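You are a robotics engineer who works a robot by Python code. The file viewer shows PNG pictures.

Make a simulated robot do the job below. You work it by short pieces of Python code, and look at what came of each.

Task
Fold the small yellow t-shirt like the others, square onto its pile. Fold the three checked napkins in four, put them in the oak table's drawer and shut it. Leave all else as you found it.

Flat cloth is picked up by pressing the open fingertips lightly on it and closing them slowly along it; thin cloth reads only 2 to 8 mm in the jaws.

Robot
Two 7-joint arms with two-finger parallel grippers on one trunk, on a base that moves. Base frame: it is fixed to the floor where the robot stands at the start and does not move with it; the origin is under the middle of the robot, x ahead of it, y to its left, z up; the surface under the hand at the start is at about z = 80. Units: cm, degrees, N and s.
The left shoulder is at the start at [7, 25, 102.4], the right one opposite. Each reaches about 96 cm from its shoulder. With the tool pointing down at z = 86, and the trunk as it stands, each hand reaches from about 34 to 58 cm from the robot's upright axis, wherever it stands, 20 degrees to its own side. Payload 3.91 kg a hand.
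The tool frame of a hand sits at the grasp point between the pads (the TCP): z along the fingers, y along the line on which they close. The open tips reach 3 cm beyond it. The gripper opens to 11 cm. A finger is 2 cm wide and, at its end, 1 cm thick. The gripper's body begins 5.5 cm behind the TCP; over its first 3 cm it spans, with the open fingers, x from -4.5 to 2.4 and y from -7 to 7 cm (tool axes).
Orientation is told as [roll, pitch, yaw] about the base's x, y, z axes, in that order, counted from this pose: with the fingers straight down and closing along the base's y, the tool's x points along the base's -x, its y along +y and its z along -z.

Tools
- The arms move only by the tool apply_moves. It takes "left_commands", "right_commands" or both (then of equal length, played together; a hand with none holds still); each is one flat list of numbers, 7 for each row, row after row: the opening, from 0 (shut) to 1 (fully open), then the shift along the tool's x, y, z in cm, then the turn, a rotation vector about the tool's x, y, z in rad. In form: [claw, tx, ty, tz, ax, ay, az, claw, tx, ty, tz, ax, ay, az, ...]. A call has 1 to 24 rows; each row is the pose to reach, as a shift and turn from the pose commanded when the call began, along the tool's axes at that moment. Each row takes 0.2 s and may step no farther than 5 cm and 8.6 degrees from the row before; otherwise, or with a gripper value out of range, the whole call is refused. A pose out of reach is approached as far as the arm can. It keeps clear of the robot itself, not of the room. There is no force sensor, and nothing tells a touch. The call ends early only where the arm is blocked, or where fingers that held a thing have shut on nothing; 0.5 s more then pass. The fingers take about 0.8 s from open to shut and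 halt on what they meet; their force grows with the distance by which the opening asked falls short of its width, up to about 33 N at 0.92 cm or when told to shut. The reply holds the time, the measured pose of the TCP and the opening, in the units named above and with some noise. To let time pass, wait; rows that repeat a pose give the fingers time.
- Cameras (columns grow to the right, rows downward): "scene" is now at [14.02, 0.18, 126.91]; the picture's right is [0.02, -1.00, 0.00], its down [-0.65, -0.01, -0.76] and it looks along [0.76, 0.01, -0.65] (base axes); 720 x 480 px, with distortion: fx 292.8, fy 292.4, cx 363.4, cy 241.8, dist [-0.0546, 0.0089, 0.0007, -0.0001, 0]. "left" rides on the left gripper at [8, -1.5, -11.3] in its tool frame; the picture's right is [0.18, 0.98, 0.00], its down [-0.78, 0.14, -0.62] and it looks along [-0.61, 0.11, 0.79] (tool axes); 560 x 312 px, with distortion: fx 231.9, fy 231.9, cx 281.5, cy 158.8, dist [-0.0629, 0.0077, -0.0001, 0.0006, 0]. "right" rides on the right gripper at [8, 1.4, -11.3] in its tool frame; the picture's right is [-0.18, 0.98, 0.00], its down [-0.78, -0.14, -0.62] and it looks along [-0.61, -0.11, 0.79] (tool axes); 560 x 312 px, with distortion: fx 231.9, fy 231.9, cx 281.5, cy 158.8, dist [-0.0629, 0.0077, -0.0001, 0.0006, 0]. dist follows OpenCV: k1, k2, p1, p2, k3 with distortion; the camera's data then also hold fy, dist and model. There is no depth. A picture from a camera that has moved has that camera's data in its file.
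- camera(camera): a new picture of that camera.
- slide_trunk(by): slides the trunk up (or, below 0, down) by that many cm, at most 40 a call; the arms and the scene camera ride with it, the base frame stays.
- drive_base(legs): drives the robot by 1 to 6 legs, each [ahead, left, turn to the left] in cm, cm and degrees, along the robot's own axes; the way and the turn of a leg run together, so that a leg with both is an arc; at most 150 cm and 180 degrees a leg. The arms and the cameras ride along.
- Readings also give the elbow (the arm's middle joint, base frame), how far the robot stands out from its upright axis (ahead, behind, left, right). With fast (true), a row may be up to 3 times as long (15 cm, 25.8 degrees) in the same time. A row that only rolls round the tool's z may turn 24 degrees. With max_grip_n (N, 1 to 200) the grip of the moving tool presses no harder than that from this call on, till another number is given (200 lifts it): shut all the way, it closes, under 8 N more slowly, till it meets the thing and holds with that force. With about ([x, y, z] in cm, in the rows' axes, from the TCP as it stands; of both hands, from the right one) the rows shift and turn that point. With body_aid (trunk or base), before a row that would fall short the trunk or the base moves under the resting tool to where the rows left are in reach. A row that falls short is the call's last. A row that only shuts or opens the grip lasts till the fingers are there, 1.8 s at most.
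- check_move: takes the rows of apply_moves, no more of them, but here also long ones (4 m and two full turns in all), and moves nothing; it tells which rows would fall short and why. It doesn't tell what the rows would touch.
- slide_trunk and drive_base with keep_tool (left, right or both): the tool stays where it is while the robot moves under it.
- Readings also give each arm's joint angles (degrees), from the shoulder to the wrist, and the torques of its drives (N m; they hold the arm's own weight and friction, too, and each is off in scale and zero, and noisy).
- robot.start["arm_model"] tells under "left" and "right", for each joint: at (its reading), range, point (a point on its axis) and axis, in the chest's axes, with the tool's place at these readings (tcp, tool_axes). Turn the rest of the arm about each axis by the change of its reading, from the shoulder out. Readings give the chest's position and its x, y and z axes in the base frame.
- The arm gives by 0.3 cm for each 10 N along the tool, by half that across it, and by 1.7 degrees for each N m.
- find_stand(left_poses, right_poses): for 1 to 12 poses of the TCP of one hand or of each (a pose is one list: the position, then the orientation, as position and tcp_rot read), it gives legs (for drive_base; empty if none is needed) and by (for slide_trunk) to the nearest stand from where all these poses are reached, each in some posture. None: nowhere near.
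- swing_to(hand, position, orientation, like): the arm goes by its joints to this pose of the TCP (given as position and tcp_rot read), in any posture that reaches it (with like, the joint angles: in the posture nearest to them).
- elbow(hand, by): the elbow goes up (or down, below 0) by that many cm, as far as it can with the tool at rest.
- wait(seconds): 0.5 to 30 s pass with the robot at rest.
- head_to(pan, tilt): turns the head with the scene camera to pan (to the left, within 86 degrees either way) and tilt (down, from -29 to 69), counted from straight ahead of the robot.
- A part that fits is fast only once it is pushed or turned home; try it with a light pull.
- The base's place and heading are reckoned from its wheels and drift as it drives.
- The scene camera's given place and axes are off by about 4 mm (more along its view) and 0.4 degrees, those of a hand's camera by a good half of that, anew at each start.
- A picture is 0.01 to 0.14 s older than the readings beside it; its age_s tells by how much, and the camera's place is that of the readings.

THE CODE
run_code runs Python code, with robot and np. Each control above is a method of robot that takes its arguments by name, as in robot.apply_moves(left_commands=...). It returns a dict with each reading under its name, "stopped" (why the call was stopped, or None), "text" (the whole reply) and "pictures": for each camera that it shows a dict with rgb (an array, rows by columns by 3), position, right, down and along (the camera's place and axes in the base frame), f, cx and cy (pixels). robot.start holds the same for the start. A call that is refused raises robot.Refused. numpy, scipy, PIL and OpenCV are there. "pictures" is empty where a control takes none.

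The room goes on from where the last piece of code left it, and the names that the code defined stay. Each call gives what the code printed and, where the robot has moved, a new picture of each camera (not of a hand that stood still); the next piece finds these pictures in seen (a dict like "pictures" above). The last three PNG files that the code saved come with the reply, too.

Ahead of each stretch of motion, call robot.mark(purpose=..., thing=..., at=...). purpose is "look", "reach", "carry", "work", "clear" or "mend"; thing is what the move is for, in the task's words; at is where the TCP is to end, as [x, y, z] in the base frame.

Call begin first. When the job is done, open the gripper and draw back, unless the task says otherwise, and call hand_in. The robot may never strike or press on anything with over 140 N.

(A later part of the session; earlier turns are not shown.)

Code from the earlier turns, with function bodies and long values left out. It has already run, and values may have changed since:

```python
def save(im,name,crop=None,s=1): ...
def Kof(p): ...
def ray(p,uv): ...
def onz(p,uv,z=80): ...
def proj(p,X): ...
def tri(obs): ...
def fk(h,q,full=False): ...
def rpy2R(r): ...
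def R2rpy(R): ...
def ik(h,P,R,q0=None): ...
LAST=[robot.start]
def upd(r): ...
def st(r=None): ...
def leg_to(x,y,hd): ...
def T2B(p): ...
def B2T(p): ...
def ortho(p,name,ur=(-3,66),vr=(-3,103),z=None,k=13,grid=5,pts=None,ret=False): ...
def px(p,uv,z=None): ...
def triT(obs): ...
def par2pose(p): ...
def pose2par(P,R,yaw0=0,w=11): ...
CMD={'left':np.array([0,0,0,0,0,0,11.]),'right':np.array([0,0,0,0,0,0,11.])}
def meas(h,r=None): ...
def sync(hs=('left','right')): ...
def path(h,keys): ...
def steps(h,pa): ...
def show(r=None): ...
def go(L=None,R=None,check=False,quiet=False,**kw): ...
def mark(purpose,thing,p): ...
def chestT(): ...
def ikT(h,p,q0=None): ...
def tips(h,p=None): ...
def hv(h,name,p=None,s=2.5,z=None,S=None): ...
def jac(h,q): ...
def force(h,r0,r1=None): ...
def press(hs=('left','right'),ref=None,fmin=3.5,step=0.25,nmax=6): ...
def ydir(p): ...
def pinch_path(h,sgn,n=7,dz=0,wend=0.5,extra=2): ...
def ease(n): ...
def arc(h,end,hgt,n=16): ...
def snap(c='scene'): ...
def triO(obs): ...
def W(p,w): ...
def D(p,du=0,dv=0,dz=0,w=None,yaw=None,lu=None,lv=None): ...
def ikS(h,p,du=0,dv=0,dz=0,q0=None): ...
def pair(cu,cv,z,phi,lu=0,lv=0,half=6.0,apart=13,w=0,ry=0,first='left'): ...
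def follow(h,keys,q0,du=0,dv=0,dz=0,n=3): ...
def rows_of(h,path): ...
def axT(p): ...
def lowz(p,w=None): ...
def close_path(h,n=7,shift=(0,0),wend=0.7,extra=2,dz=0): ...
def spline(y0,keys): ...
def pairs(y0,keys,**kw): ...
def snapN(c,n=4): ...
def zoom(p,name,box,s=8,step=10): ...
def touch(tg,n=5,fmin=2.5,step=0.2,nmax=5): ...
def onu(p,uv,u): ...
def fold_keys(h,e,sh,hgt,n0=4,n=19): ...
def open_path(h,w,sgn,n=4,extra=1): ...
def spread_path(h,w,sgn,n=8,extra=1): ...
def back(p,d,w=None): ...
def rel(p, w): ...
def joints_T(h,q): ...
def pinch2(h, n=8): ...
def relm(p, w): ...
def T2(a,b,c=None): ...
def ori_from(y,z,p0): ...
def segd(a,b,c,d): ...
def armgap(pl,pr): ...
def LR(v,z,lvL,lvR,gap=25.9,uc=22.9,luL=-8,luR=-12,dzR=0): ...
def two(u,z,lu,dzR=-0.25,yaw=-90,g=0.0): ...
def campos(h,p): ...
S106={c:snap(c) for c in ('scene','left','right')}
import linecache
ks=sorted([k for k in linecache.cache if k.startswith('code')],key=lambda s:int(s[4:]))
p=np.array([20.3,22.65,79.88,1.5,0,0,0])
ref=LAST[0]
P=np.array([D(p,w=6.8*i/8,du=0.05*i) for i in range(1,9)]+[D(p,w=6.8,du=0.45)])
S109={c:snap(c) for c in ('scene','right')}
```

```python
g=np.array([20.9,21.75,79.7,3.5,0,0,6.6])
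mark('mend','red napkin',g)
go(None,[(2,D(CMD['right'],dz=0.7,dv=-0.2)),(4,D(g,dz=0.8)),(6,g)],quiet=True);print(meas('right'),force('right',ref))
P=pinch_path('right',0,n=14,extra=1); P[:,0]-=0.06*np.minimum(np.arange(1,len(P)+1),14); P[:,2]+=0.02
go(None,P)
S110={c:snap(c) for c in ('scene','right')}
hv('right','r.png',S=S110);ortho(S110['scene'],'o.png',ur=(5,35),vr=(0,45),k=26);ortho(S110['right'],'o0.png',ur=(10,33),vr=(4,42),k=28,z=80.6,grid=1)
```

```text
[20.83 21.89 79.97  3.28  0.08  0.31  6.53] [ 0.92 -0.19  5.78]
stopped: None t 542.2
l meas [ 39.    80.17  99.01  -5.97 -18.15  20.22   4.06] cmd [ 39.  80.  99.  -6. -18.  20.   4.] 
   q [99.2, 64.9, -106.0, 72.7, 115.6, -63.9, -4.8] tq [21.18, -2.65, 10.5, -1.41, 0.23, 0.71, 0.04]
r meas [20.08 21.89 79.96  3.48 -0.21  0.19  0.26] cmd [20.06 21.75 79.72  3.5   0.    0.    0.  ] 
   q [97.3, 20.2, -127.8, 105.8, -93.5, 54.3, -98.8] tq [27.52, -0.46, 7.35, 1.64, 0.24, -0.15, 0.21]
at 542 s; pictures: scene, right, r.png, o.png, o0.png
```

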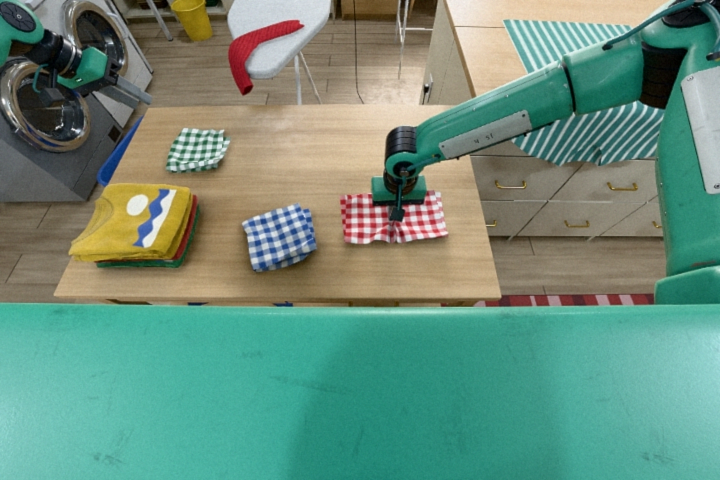

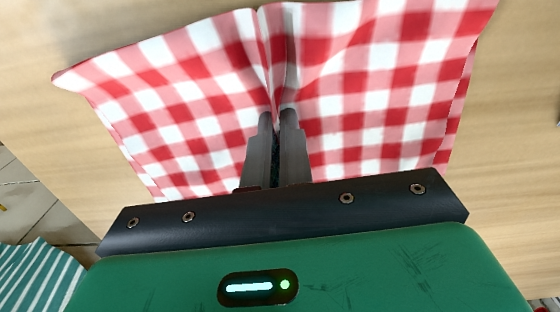

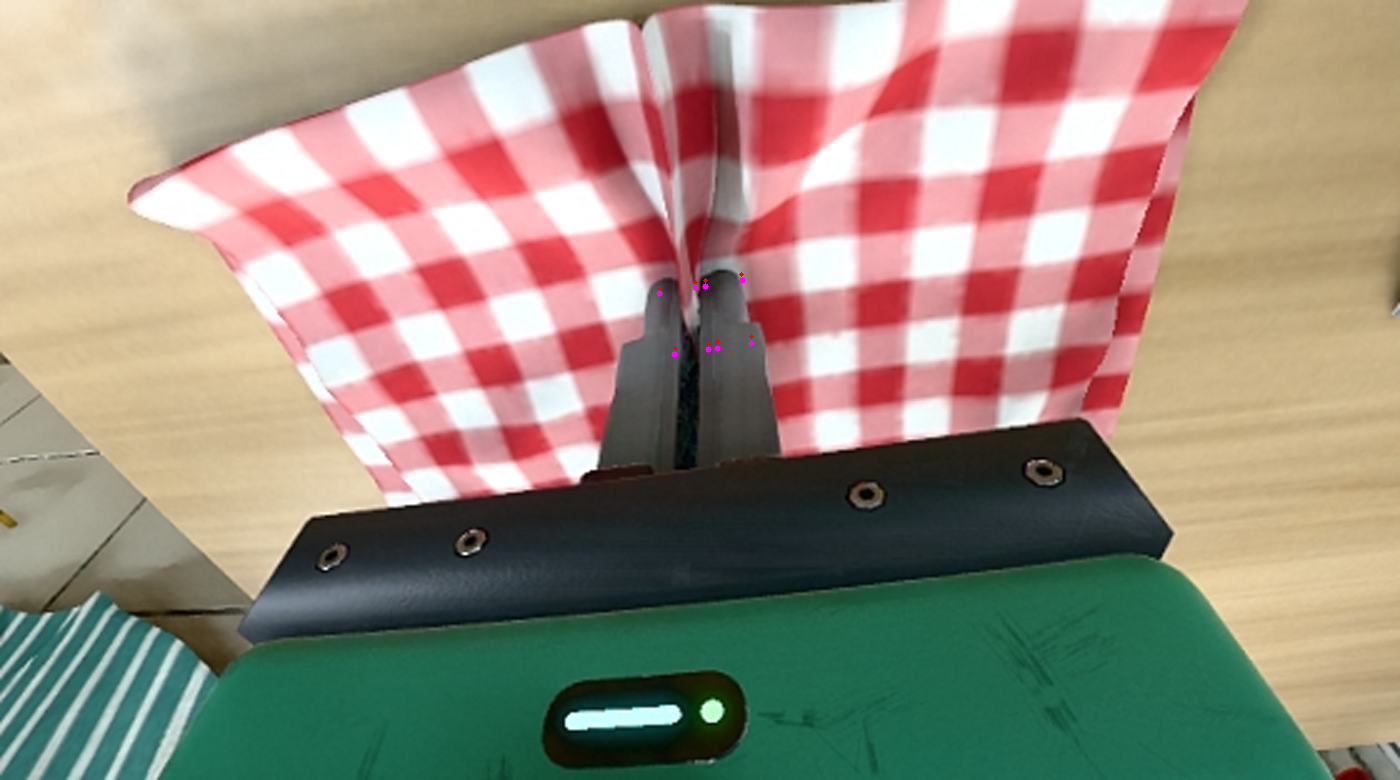

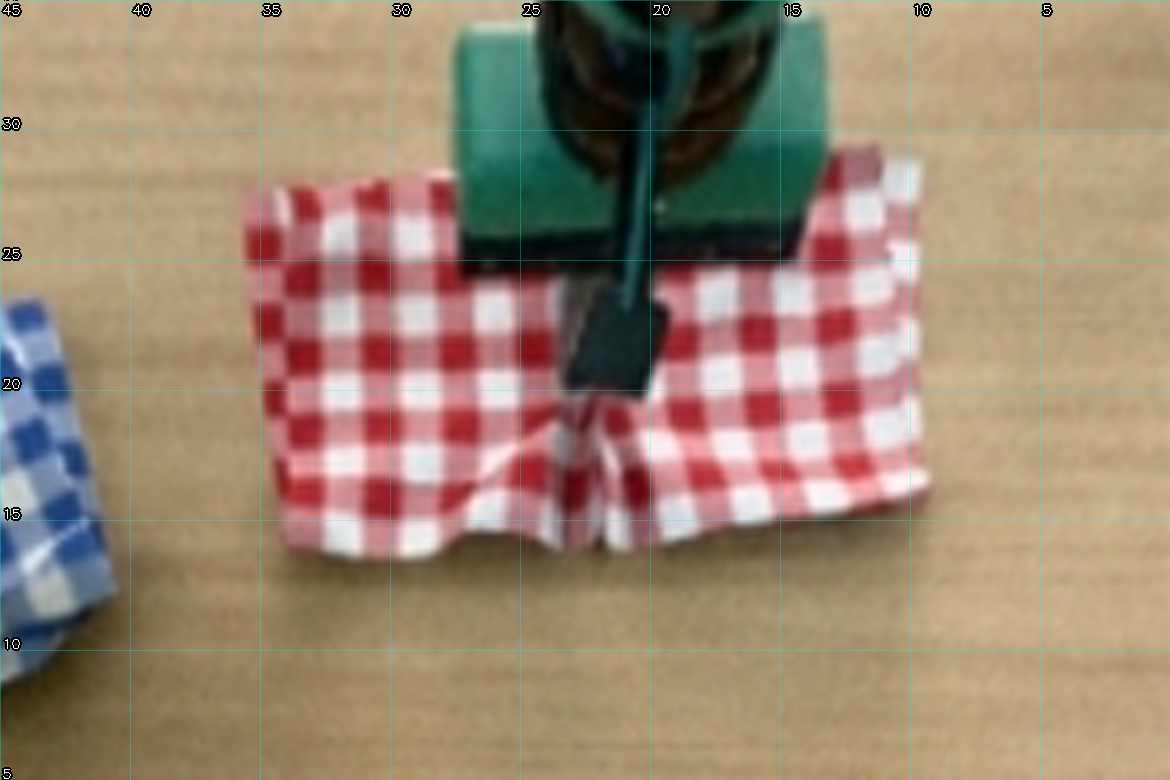

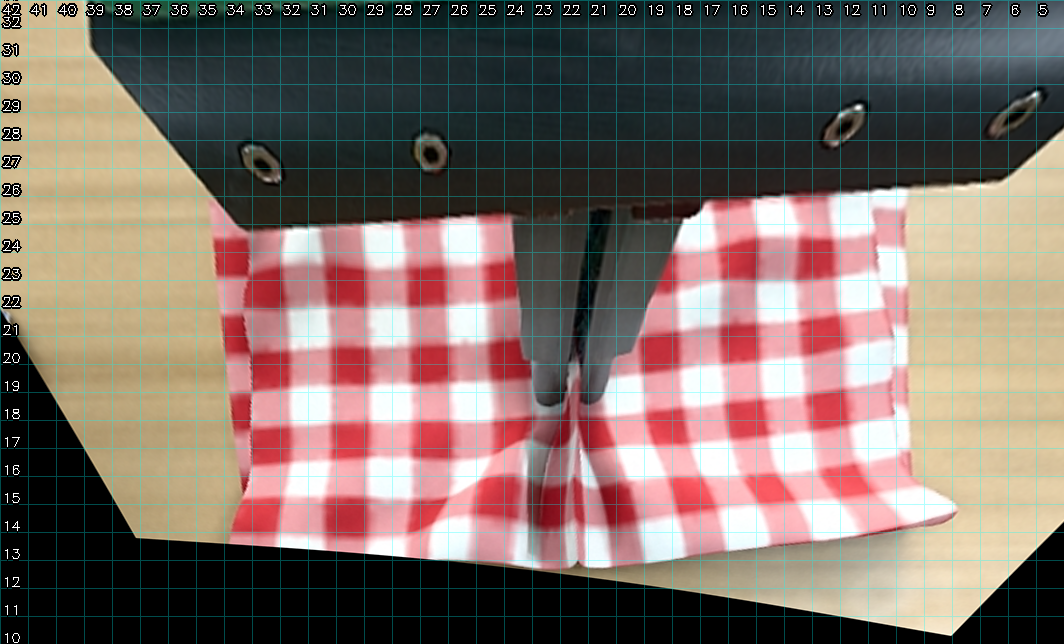

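```python
mark('work','red napkin',[19,26,96.3,0,0,0,0])
go(None,[(7,[20.0,22,87.5,2.5,0,0,0])])
S111={c:snap(c) for c in ('scene','right')}
hv('right','r.png',S=S111);zoom(S111['scene'],'a.png',(330,150,470,260),s=7)
```

```text
stopped: None t 543.9
l meas [ 39.    80.17  99.02  -5.97 -18.15  20.22   4.06] cmd [ 39.  80.  99.  -6. -18.  20.   4.] 
   q [99.4, 64.9, -106.0, 72.8, 115.5, -64.1, -4.7] tq [20.07, -3.25, 10.66, -0.86, 0.24, 0.72, 0.05]
r meas [19.94 22.16 87.57  2.48 -0.01  0.2   0.26] cmd [20.  22.  87.5  2.5  0.   0.   0. ] 
   q [104.8, 22.5, -123.8, 110.2, -86.1, 59.4, -99.8] tq [30.57, -0.07, 10.02, -0.04, -0.01, -0.06, 0.14]
at 544 s; pictures: scene, right, r.png, a.png
```

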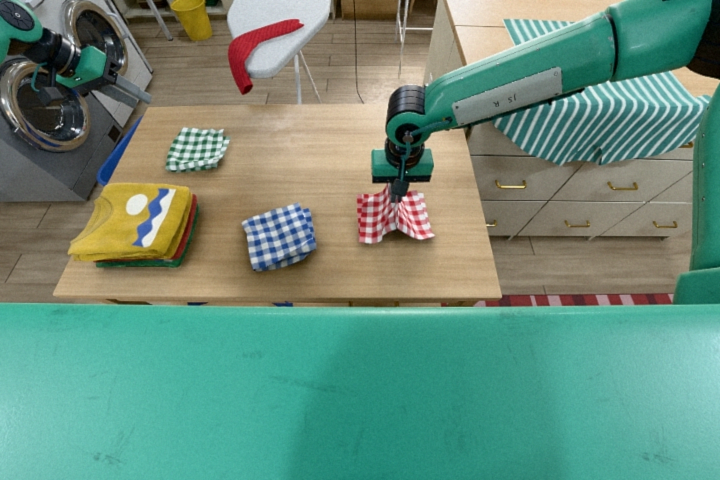

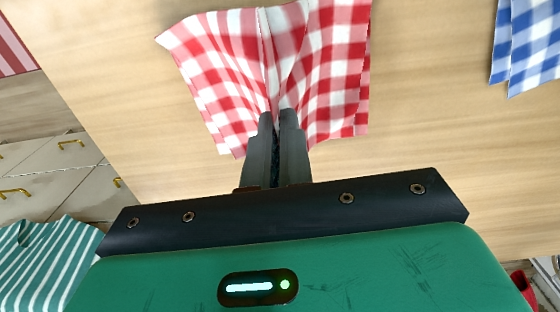

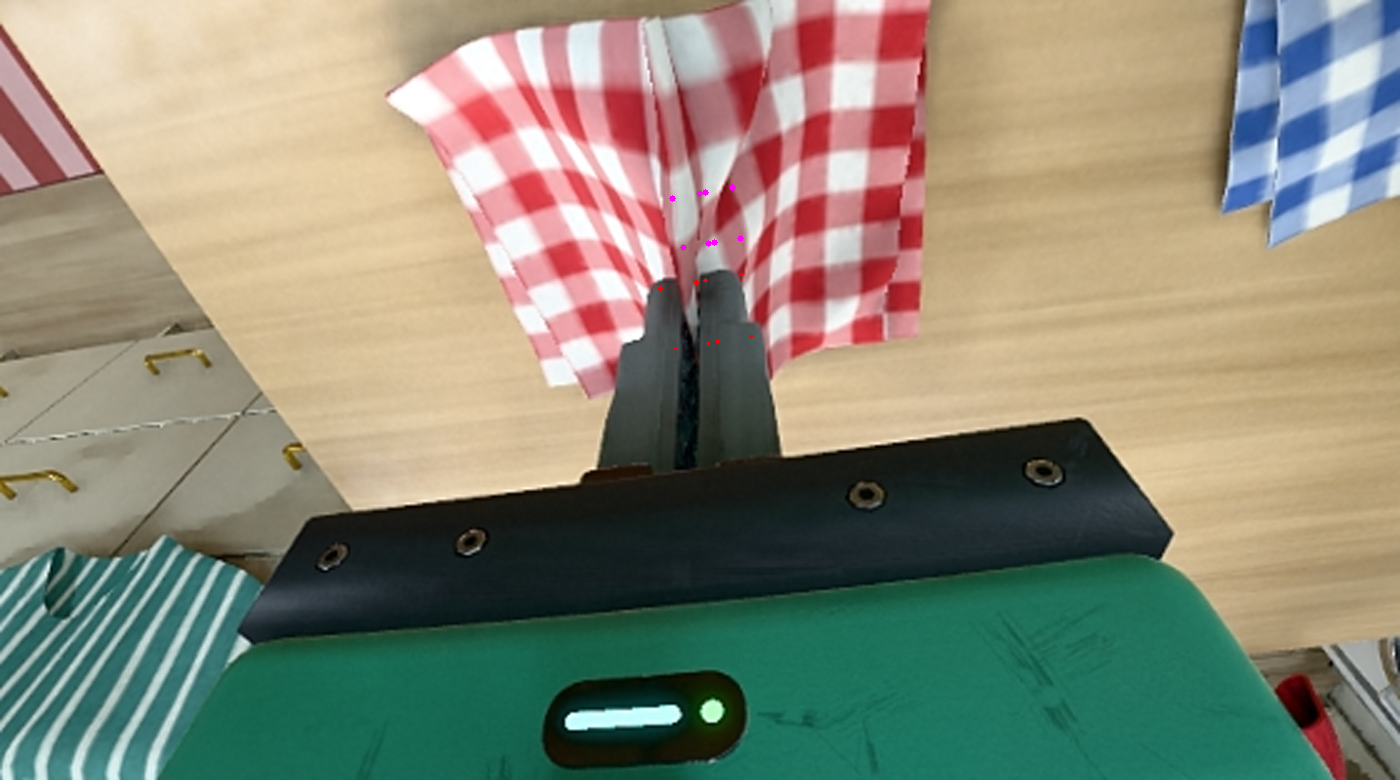

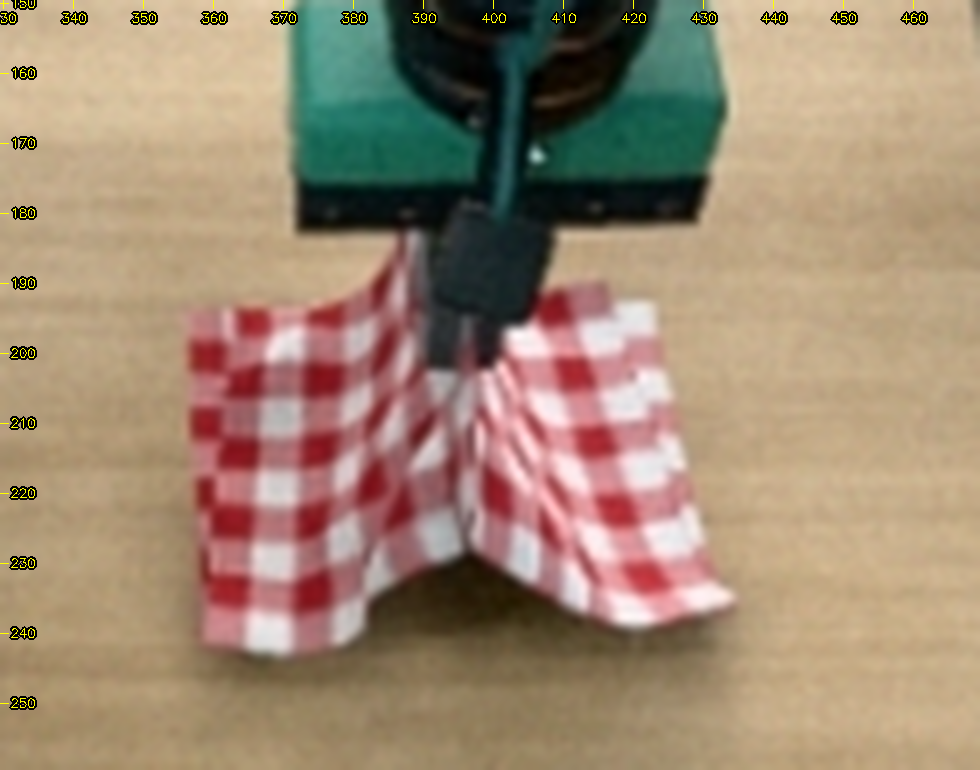

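```python
go(None,[(5,[19.8,23,94,1,0,0,0]),(10,[17.5,30,96.8,0,0,-3,0])])
S112={c:snap(c) for c in ('scene','right')}
hv('right','r.png',S=S112);zoom(S112['scene'],'a.png',(300,140,440,260),s=7)
```

```text
stopped: None t 546.3
l meas [ 39.    80.17  99.    -5.97 -18.15  20.22   4.06] cmd [ 39.  80.  99.  -6. -18.  20.   4.] 
   q [99.4, 64.9, -106.0, 72.8, 115.5, -64.0, -4.7] tq [20.12, -3.11, 10.13, -1.24, 0.41, 0.67, 0.07]
r meas [17.45 30.19 96.86  0.28  0.11 -2.8   0.26] cmd [17.5 30.  96.8  0.   0.  -3.   0. ] 
   q [111.5, 16.3, -115.0, 110.6, -75.8, 63.2, -93.4] tq [30.52, 2.0, 10.43, -0.9, 0.06, -0.2, 0.23]
at 547 s; pictures: scene, right, r.png, a.png
```

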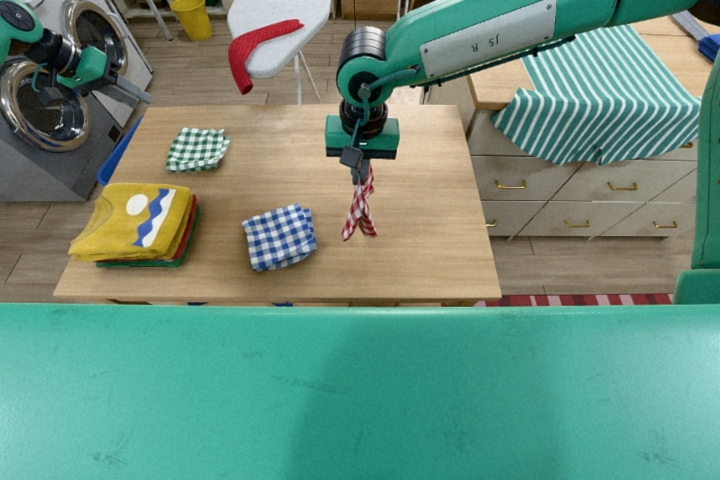

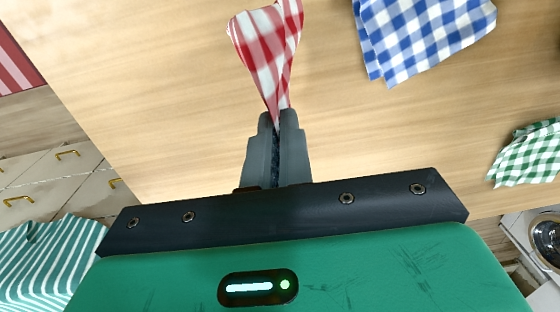

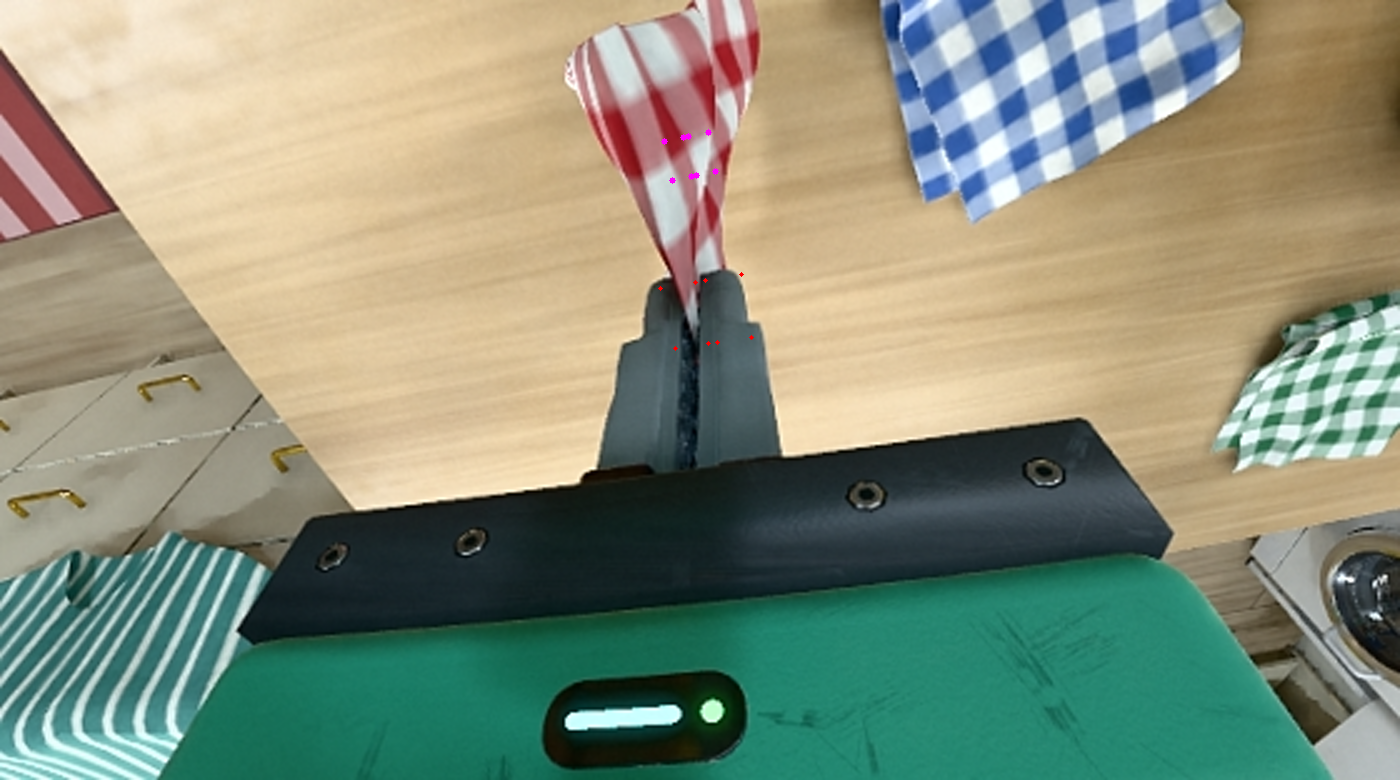

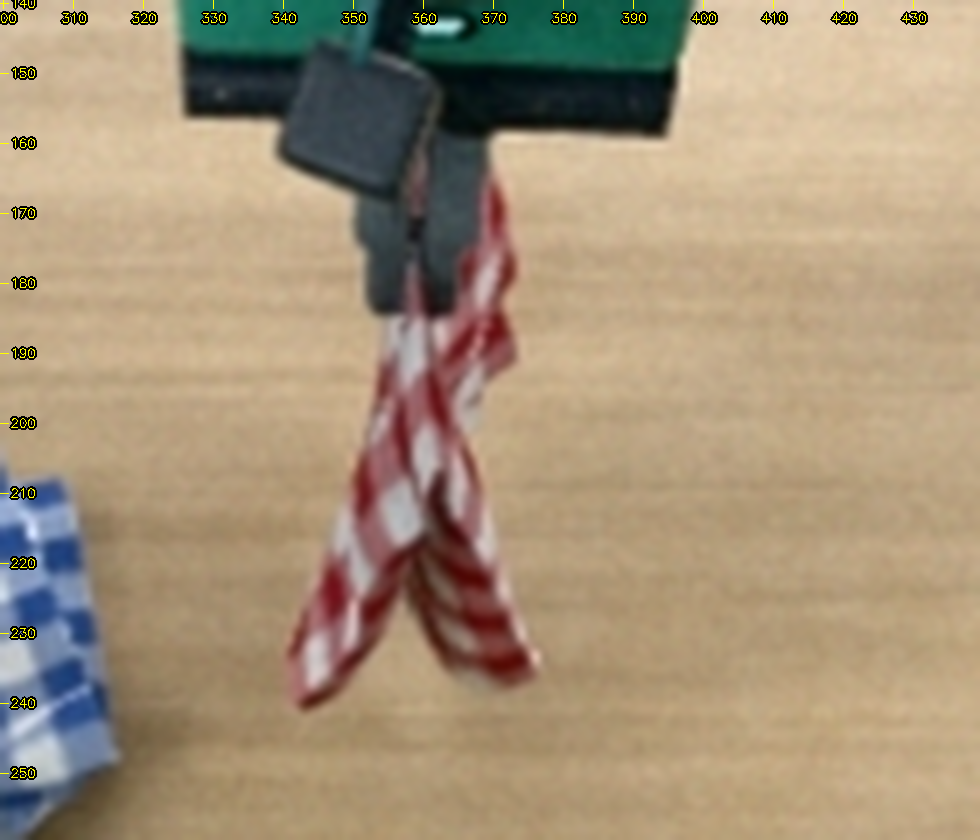

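```python
KR=[(3,[15,31.5,95.3,0,0,-8,0]),(6,[13.9,28.8,92.7,0,0,-15,0]),(10,[13.6,23.8,90,0,0,-22,0]),(15,[13.5,17,85.8,0,0,-28,0]),(21,[13.5,11,81.45,0,0,-34,0])]
go(None,KR,check=True)
mark('work','red napkin',KR[-1][1])
go(None,KR)
S113={c:snap(c) for c in ('scene','right')}
hv('right','r.png',S=S113);ortho(S113['scene'],'o.png',ur=(0,30),vr=(-3,42),k=26,z=81)
```

```text
{'right': array([1.7, 2.5])} every row is in reach
stopped: None t 551.5
l meas [ 39.    80.13  99.02  -5.97 -18.15  20.22   4.06] cmd [ 39.  80.  99.  -6. -18.  20.   4.] 
   q [99.3, 64.9, -106.0, 72.6, 115.7, -64.1, -4.9] tq [20.89, -3.26, 10.17, -0.74, 0.25, 0.69, 0.04]
r meas [ 13.41  11.15  81.46  -0.05   0.08 -33.7    0.22] cmd [ 13.5   11.    81.45   0.     0.   -34.     0.  ] 
   q [89.0, 60.2, -123.9, 120.2, -84.2, 32.1, -132.8] tq [22.19, 1.49, 9.64, 3.21, 0.25, -0.52, 0.19]
at 552 s; pictures: scene, right, r.png, o.png
```

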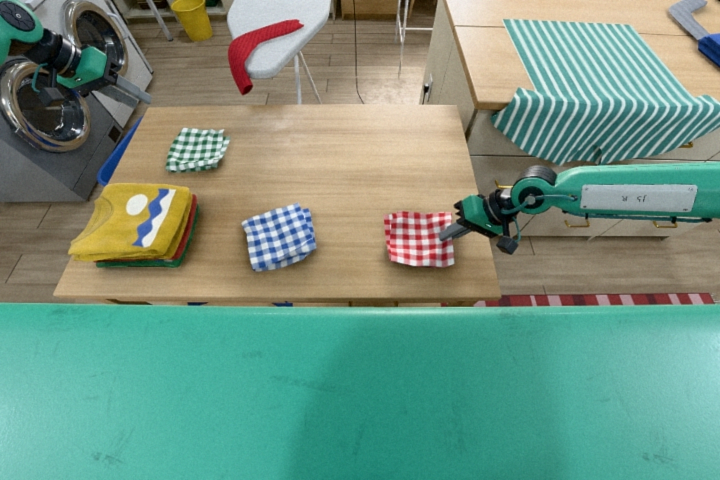

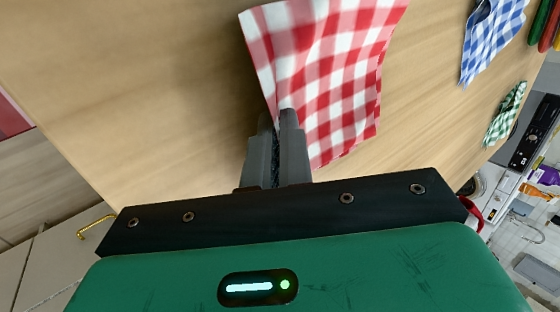

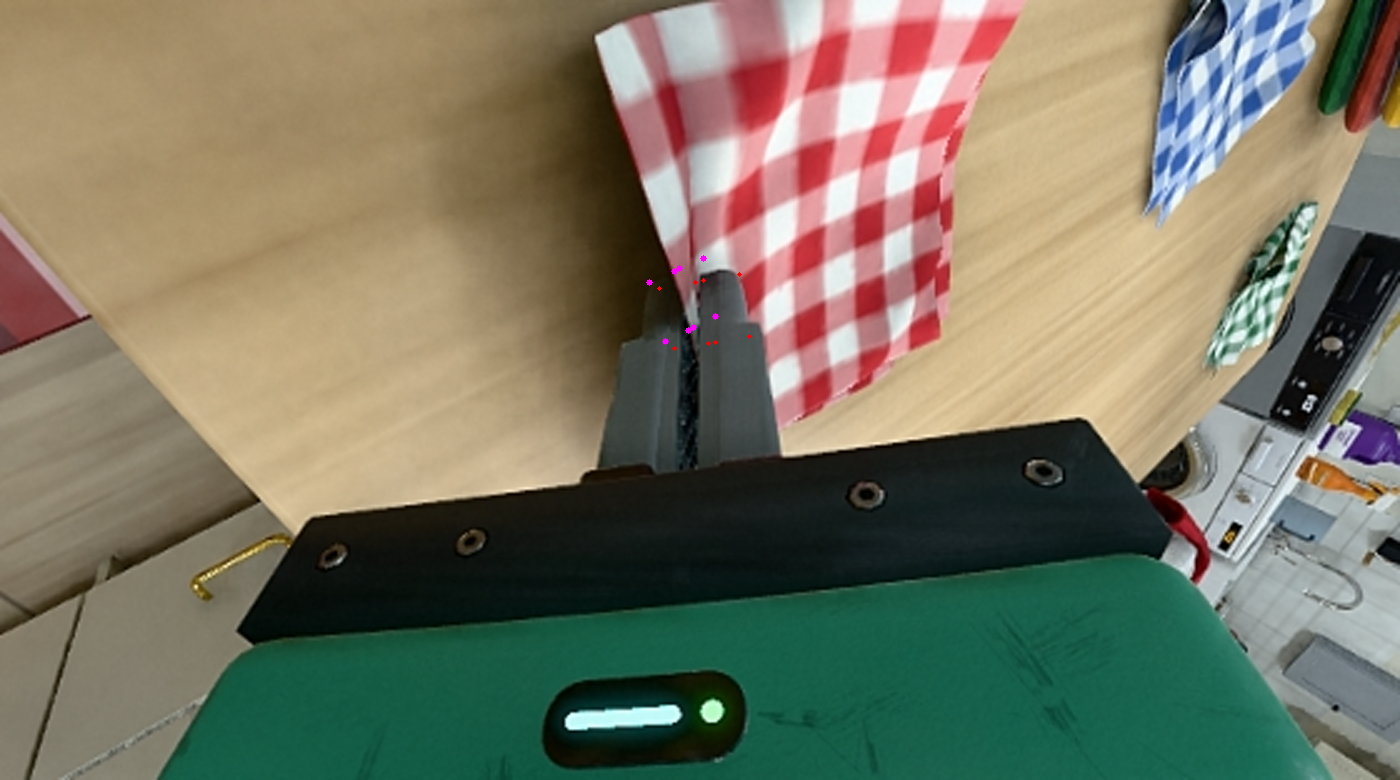

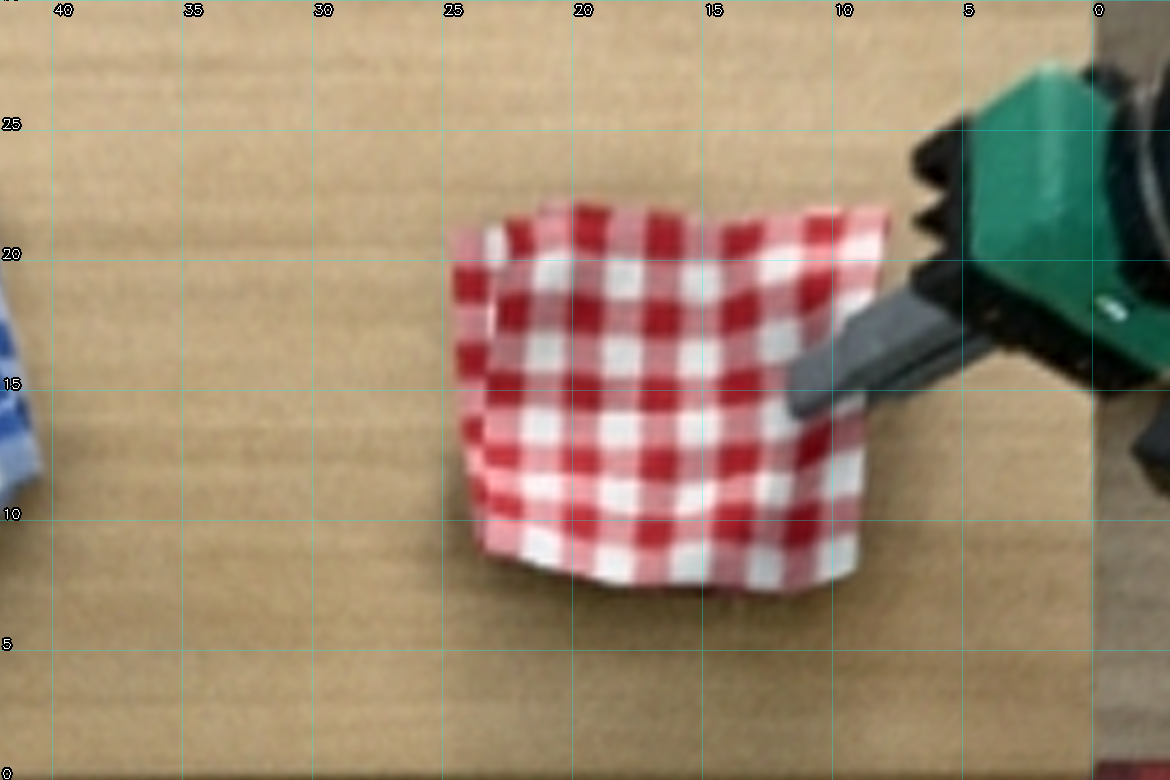

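```python
pr=CMD['right'].copy();b1=rel(pr,2.2);b2=back(b1,4.5);b3=np.array([8,6,92,-25,-12,-24,3.5])
aG=np.array([43,87,86.5,0,-17,27,4.4])
KR=[(3,b1),(8,b2),(14,b3)];KL=[(7,[41.5,85.5,93,-2,-18,24,4.2]),(14,aG)]
go(KL,KR,check=True)
mark('clear','red napkin',b3)
go(KL,KR)
S114={c:snap(c) for c in ('scene','left','right')}
hv('left','l.png',S=S114);hv('right','r.png',S=S114);ortho(S114['scene'],'o.png',ur=(0,30),vr=(-3,65),k=20,z=81)
```

```text
{'left': array([1.7, 1.2]), 'right': array([2.1, 6.3])} every row is in reach
stopped: None t 555.5
l meas [ 43.02  87.02  86.5   -0.11 -16.9   27.25   4.38] cmd [ 43.   87.   86.5   0.  -17.   27.    4.4] 
   q [79.3, 50.3, -98.9, 33.3, 134.1, -69.8, -28.5] tq [25.21, 2.58, 6.64, -2.21, 0.43, 0.35, 0.15]
r meas [  7.96   6.21  91.98 -25.08 -12.05 -24.28   3.42] cmd [  8.    6.   92.  -25.  -12.  -24.    3.5] 
   q [103.5, 78.5, -123.2, 142.6, -105.8, 48.7, -89.1] tq [12.46, -4.37, 8.35, 2.86, -0.07, -0.85, 0.31]
at 556 s; pictures: scene, right, left, l.png, r.png, o.png
```

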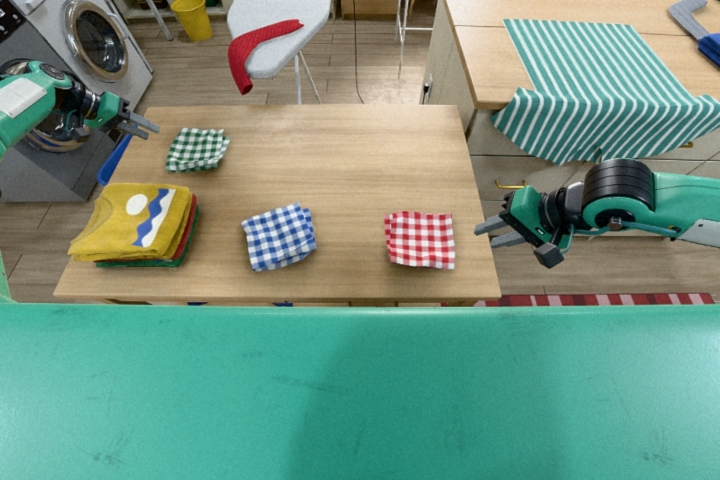

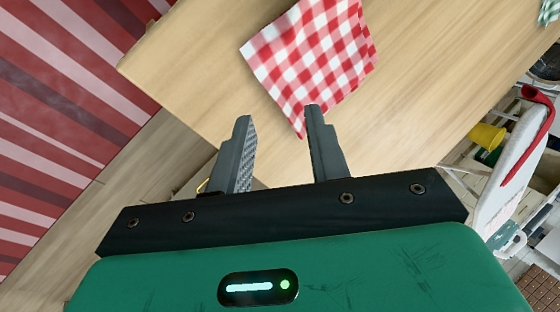

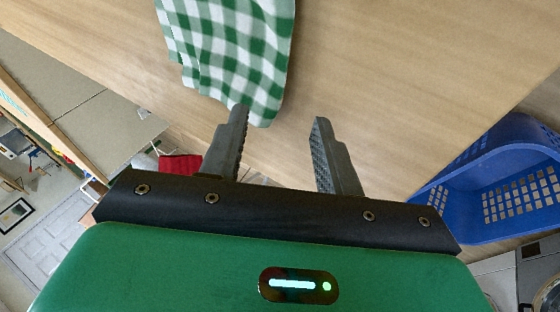

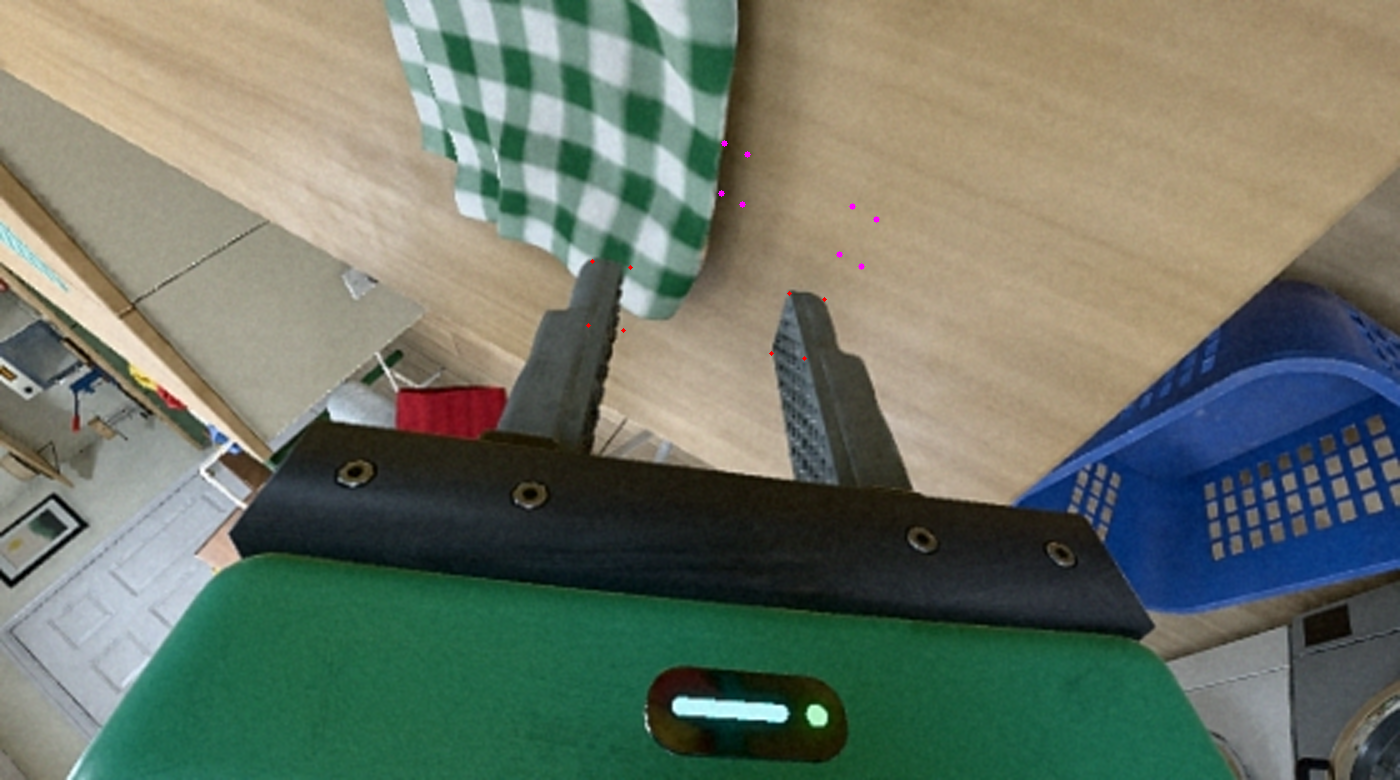

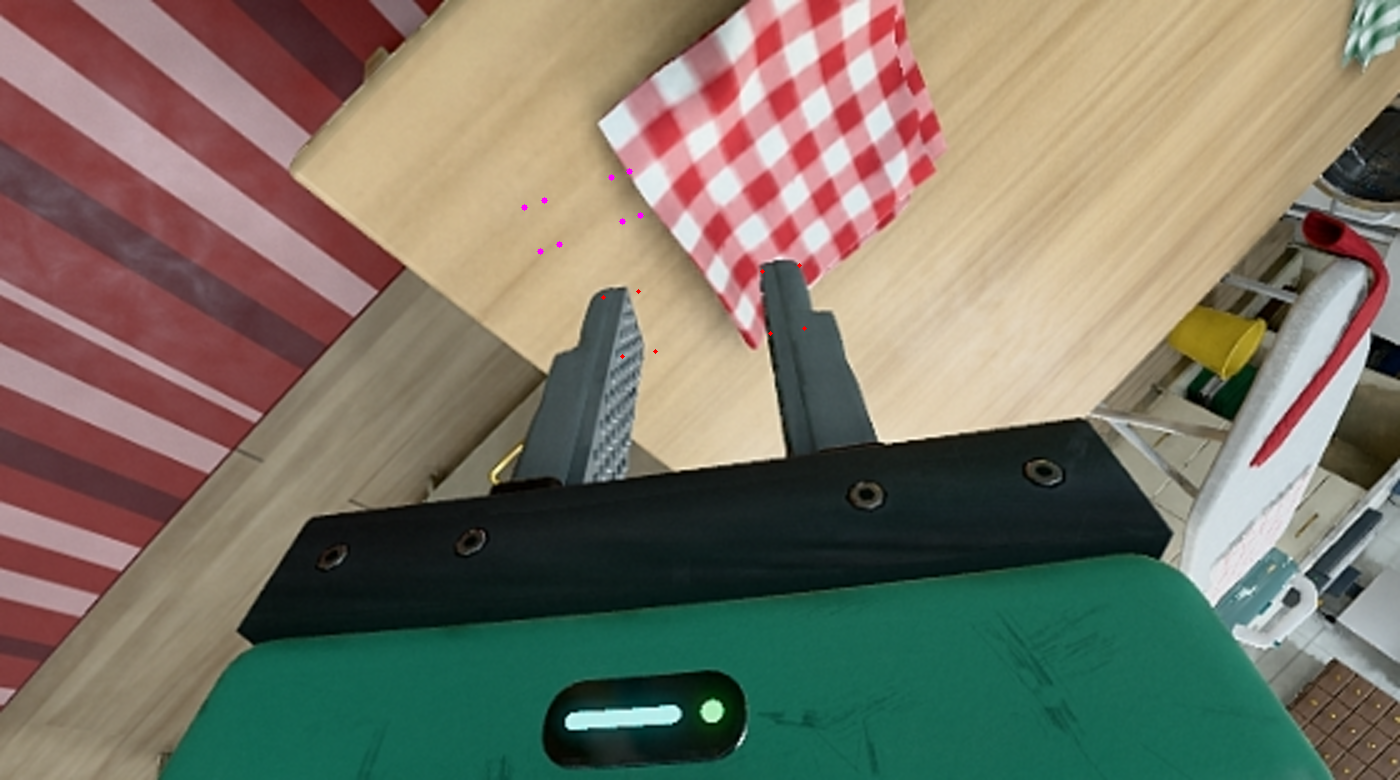

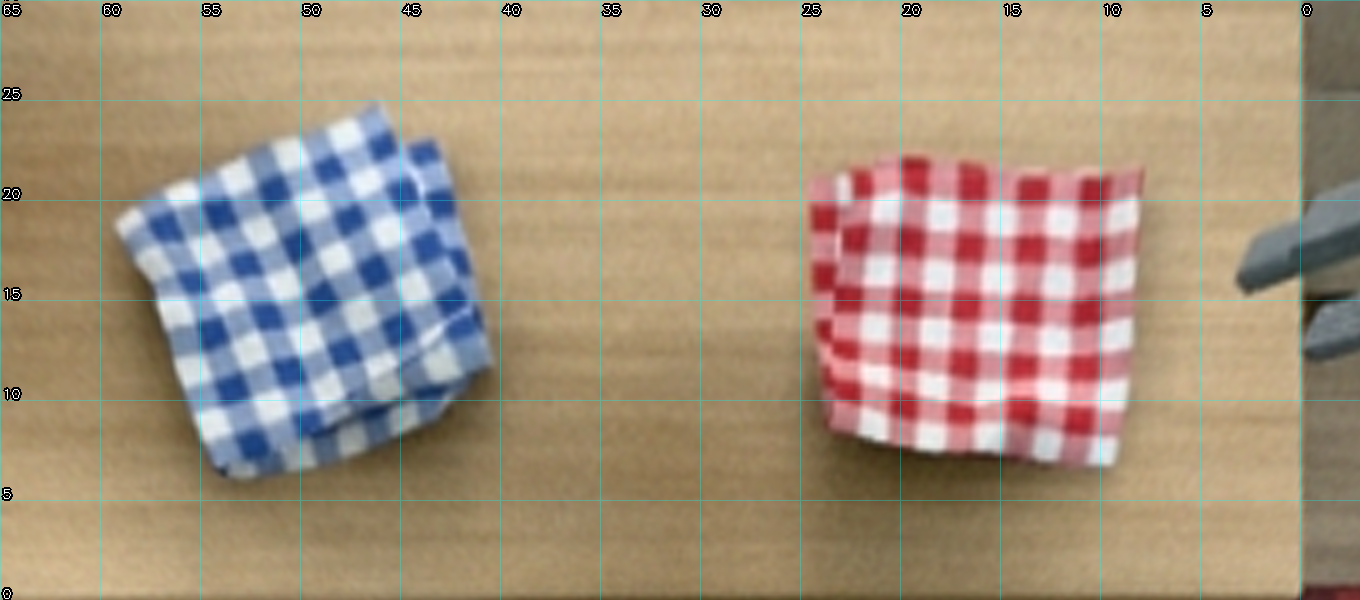

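```python
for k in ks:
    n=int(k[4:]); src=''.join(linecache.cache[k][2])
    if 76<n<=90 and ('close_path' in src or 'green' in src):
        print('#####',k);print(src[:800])
zoom(S114['left'],'a.png',(150,0,340,140),s=6);zoom(S106['left'],'b.png',(240,0,400,110),s=7)
```

```text
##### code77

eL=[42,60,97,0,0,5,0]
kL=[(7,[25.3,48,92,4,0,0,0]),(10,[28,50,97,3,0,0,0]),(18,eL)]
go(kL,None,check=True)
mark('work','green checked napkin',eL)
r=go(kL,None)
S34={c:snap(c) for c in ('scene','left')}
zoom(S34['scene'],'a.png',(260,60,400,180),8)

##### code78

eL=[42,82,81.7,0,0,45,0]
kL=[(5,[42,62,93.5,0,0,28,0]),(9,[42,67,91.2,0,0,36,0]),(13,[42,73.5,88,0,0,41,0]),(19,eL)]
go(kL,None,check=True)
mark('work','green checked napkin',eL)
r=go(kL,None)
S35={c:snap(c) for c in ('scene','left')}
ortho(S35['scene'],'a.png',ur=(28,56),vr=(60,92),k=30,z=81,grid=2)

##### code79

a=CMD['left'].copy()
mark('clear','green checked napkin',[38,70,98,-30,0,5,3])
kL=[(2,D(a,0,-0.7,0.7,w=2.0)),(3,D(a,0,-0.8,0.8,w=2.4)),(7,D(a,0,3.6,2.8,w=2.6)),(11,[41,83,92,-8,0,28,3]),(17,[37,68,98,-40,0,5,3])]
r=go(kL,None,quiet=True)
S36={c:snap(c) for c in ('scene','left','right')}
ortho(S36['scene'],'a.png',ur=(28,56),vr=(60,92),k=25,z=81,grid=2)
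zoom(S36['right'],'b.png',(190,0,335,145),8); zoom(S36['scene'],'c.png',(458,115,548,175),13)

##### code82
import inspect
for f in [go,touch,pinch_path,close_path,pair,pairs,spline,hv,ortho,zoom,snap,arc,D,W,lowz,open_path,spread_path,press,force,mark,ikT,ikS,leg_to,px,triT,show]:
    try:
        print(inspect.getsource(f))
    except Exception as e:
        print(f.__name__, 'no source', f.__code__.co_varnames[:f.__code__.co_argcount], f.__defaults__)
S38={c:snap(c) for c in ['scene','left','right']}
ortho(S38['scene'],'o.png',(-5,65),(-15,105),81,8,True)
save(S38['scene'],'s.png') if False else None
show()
at 556 s; pictures: a.png, b.png
```

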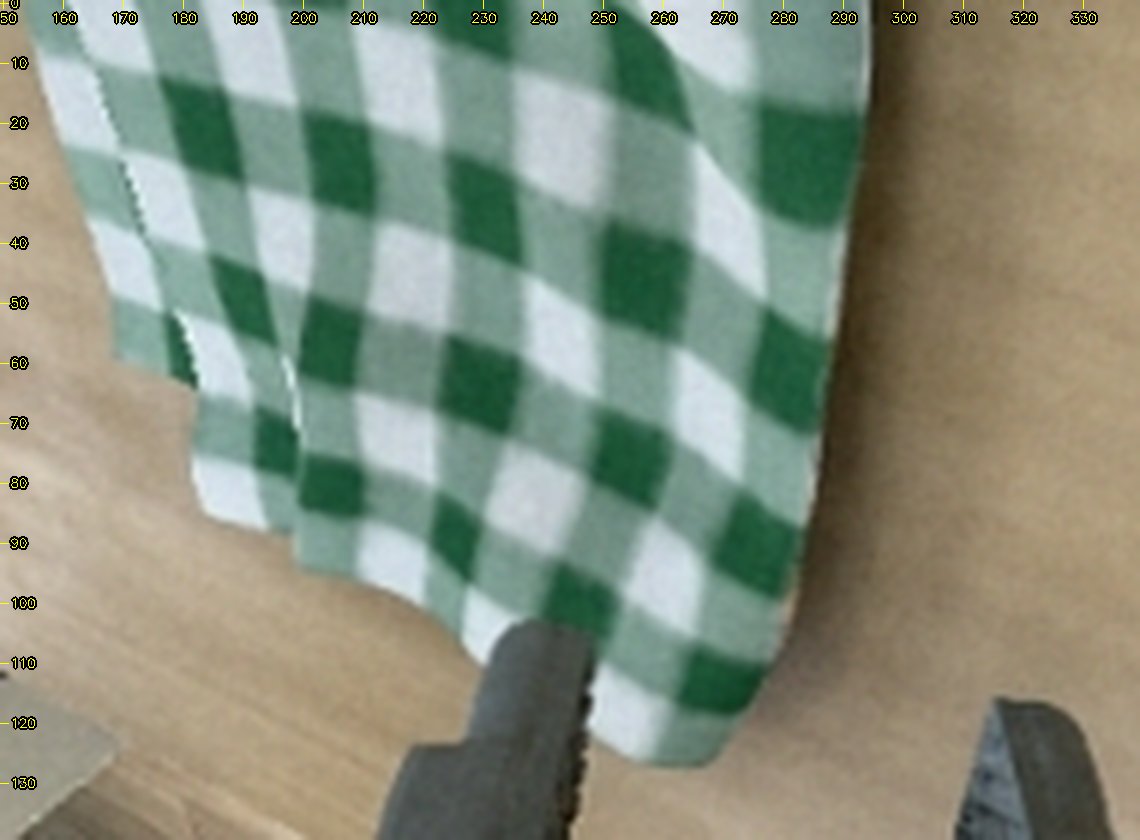

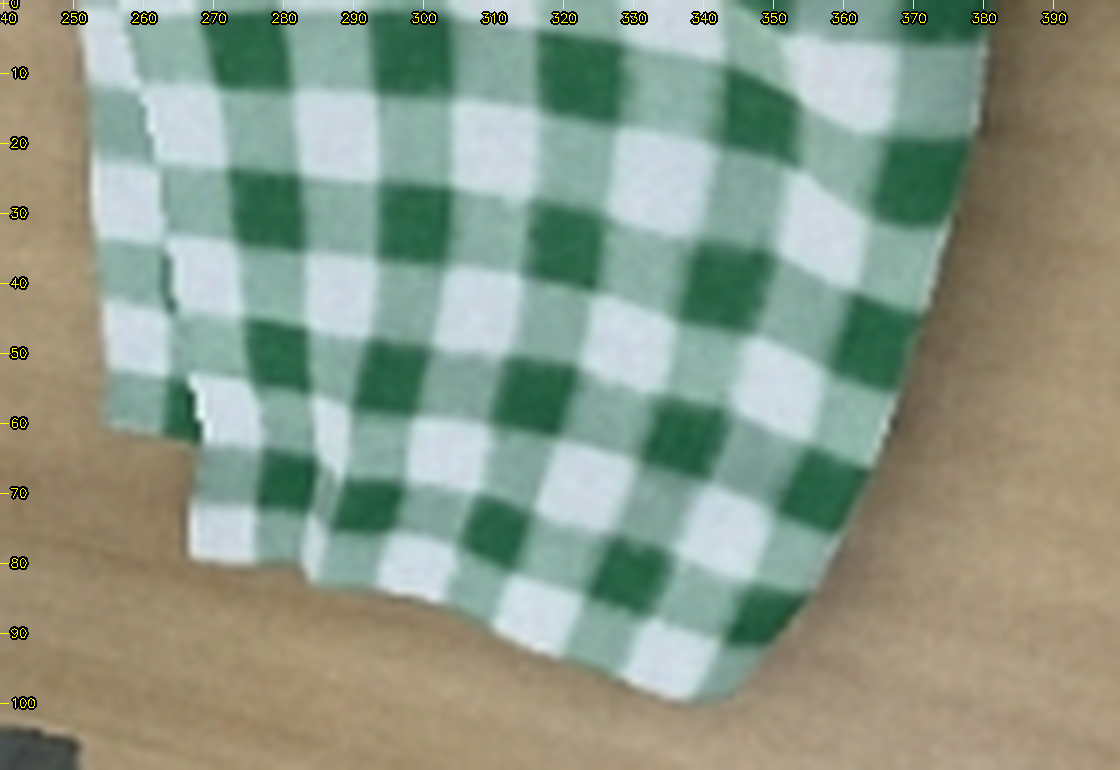

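```python
for a,b in [((286,72),(368,55)),((288,57),(371,44)),((291,37),(376,31)),((277,51),(361,41)),((276,31),(364,28)),((257,44),(344,40)),((269,66),(350,54)),((276,91),(357,69)),((284,27),(371,25)),((230,33),(321,35))]:
    print(triT([(S114['left'],a),(S106['left'],b)]))
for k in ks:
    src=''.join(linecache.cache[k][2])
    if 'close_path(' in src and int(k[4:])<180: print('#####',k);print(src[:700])
```

```text
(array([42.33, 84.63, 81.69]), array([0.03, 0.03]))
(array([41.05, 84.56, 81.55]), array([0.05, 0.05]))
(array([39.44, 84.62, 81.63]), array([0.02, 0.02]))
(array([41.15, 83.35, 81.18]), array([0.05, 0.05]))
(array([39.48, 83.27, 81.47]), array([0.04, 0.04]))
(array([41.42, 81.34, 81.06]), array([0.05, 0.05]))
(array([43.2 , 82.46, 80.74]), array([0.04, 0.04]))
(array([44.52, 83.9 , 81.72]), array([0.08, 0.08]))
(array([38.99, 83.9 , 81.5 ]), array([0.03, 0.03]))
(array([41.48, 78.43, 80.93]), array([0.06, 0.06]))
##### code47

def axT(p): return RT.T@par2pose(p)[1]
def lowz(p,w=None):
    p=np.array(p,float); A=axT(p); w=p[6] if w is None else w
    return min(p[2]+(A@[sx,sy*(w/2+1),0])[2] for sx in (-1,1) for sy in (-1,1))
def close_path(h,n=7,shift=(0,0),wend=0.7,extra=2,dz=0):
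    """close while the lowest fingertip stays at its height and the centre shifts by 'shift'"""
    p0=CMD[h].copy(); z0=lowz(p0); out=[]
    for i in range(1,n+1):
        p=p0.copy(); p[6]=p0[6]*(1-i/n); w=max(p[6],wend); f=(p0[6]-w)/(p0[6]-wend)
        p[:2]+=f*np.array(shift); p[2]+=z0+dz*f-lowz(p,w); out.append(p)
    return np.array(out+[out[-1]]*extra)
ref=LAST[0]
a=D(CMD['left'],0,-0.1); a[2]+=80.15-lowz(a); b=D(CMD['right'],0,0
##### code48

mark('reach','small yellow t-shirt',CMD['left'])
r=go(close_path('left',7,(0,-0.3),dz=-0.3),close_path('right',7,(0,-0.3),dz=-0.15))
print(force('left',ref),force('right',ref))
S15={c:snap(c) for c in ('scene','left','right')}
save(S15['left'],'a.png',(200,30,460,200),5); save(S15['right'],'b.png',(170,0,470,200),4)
at 556 s; pictures: none, as the robot has not moved
```

```python
g=np.array([42.4,83.15,80.5,0,-12,3,4.3]); g[2]+=80.2-lowz(g); print(g,campos('left',g))
KL=[(6,D(g,dz=3.2,dv=0.6,lv=6)),(10,g)]
go(KL,None,check=True)
mark('reach','green checked napkin',g)
go([(6,D(g,dz=3.2,dv=0.5,lv=5))],None,quiet=True)
ref=touch({'left':g},n=4,fmin=2.5,step=0.15,nmax=4)
show()
S115={c:snap(c) for c in ('scene','left')}
hv('left','l.png',S=S115);zoom(S115['scene'],'a.png',(120,90,250,190),s=8)
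```

```text
[ 42.4   83.15  80.57   0.   -12.     3.     4.3 ] [31.59 82.35 92.95]
{'left': array([1.1, 5. ])} every row is in reach
left z 80.62 [0.57 1.37 0.99]
left cmd z 80.42 meas 80.62 [-0.75  0.28  4.09]
stopped: None t 559.3
l meas [ 42.37  83.28  80.62   0.17 -12.11   2.82   4.35] cmd [ 42.4   83.15  80.42   0.   -12.     3.     4.3 ] 
   q [87.3, 49.5, -118.1, 55.2, 109.8, -52.2, 0.8] tq [22.81, -0.46, 6.94, -2.49, 0.04, 0.49, 0.05]
r meas [  7.9    6.18  91.98 -25.08 -12.05 -24.28   3.42] cmd [  8.    6.   92.  -25.  -12.  -24.    3.5] 
   q [103.6, 78.6, -123.2, 142.7, -105.6, 48.9, -89.2] tq [12.65, -3.99, 8.42, 3.05, -0.02, -0.74, 0.12]
at 559 s; pictures: scene, left, l.png, a.png
```

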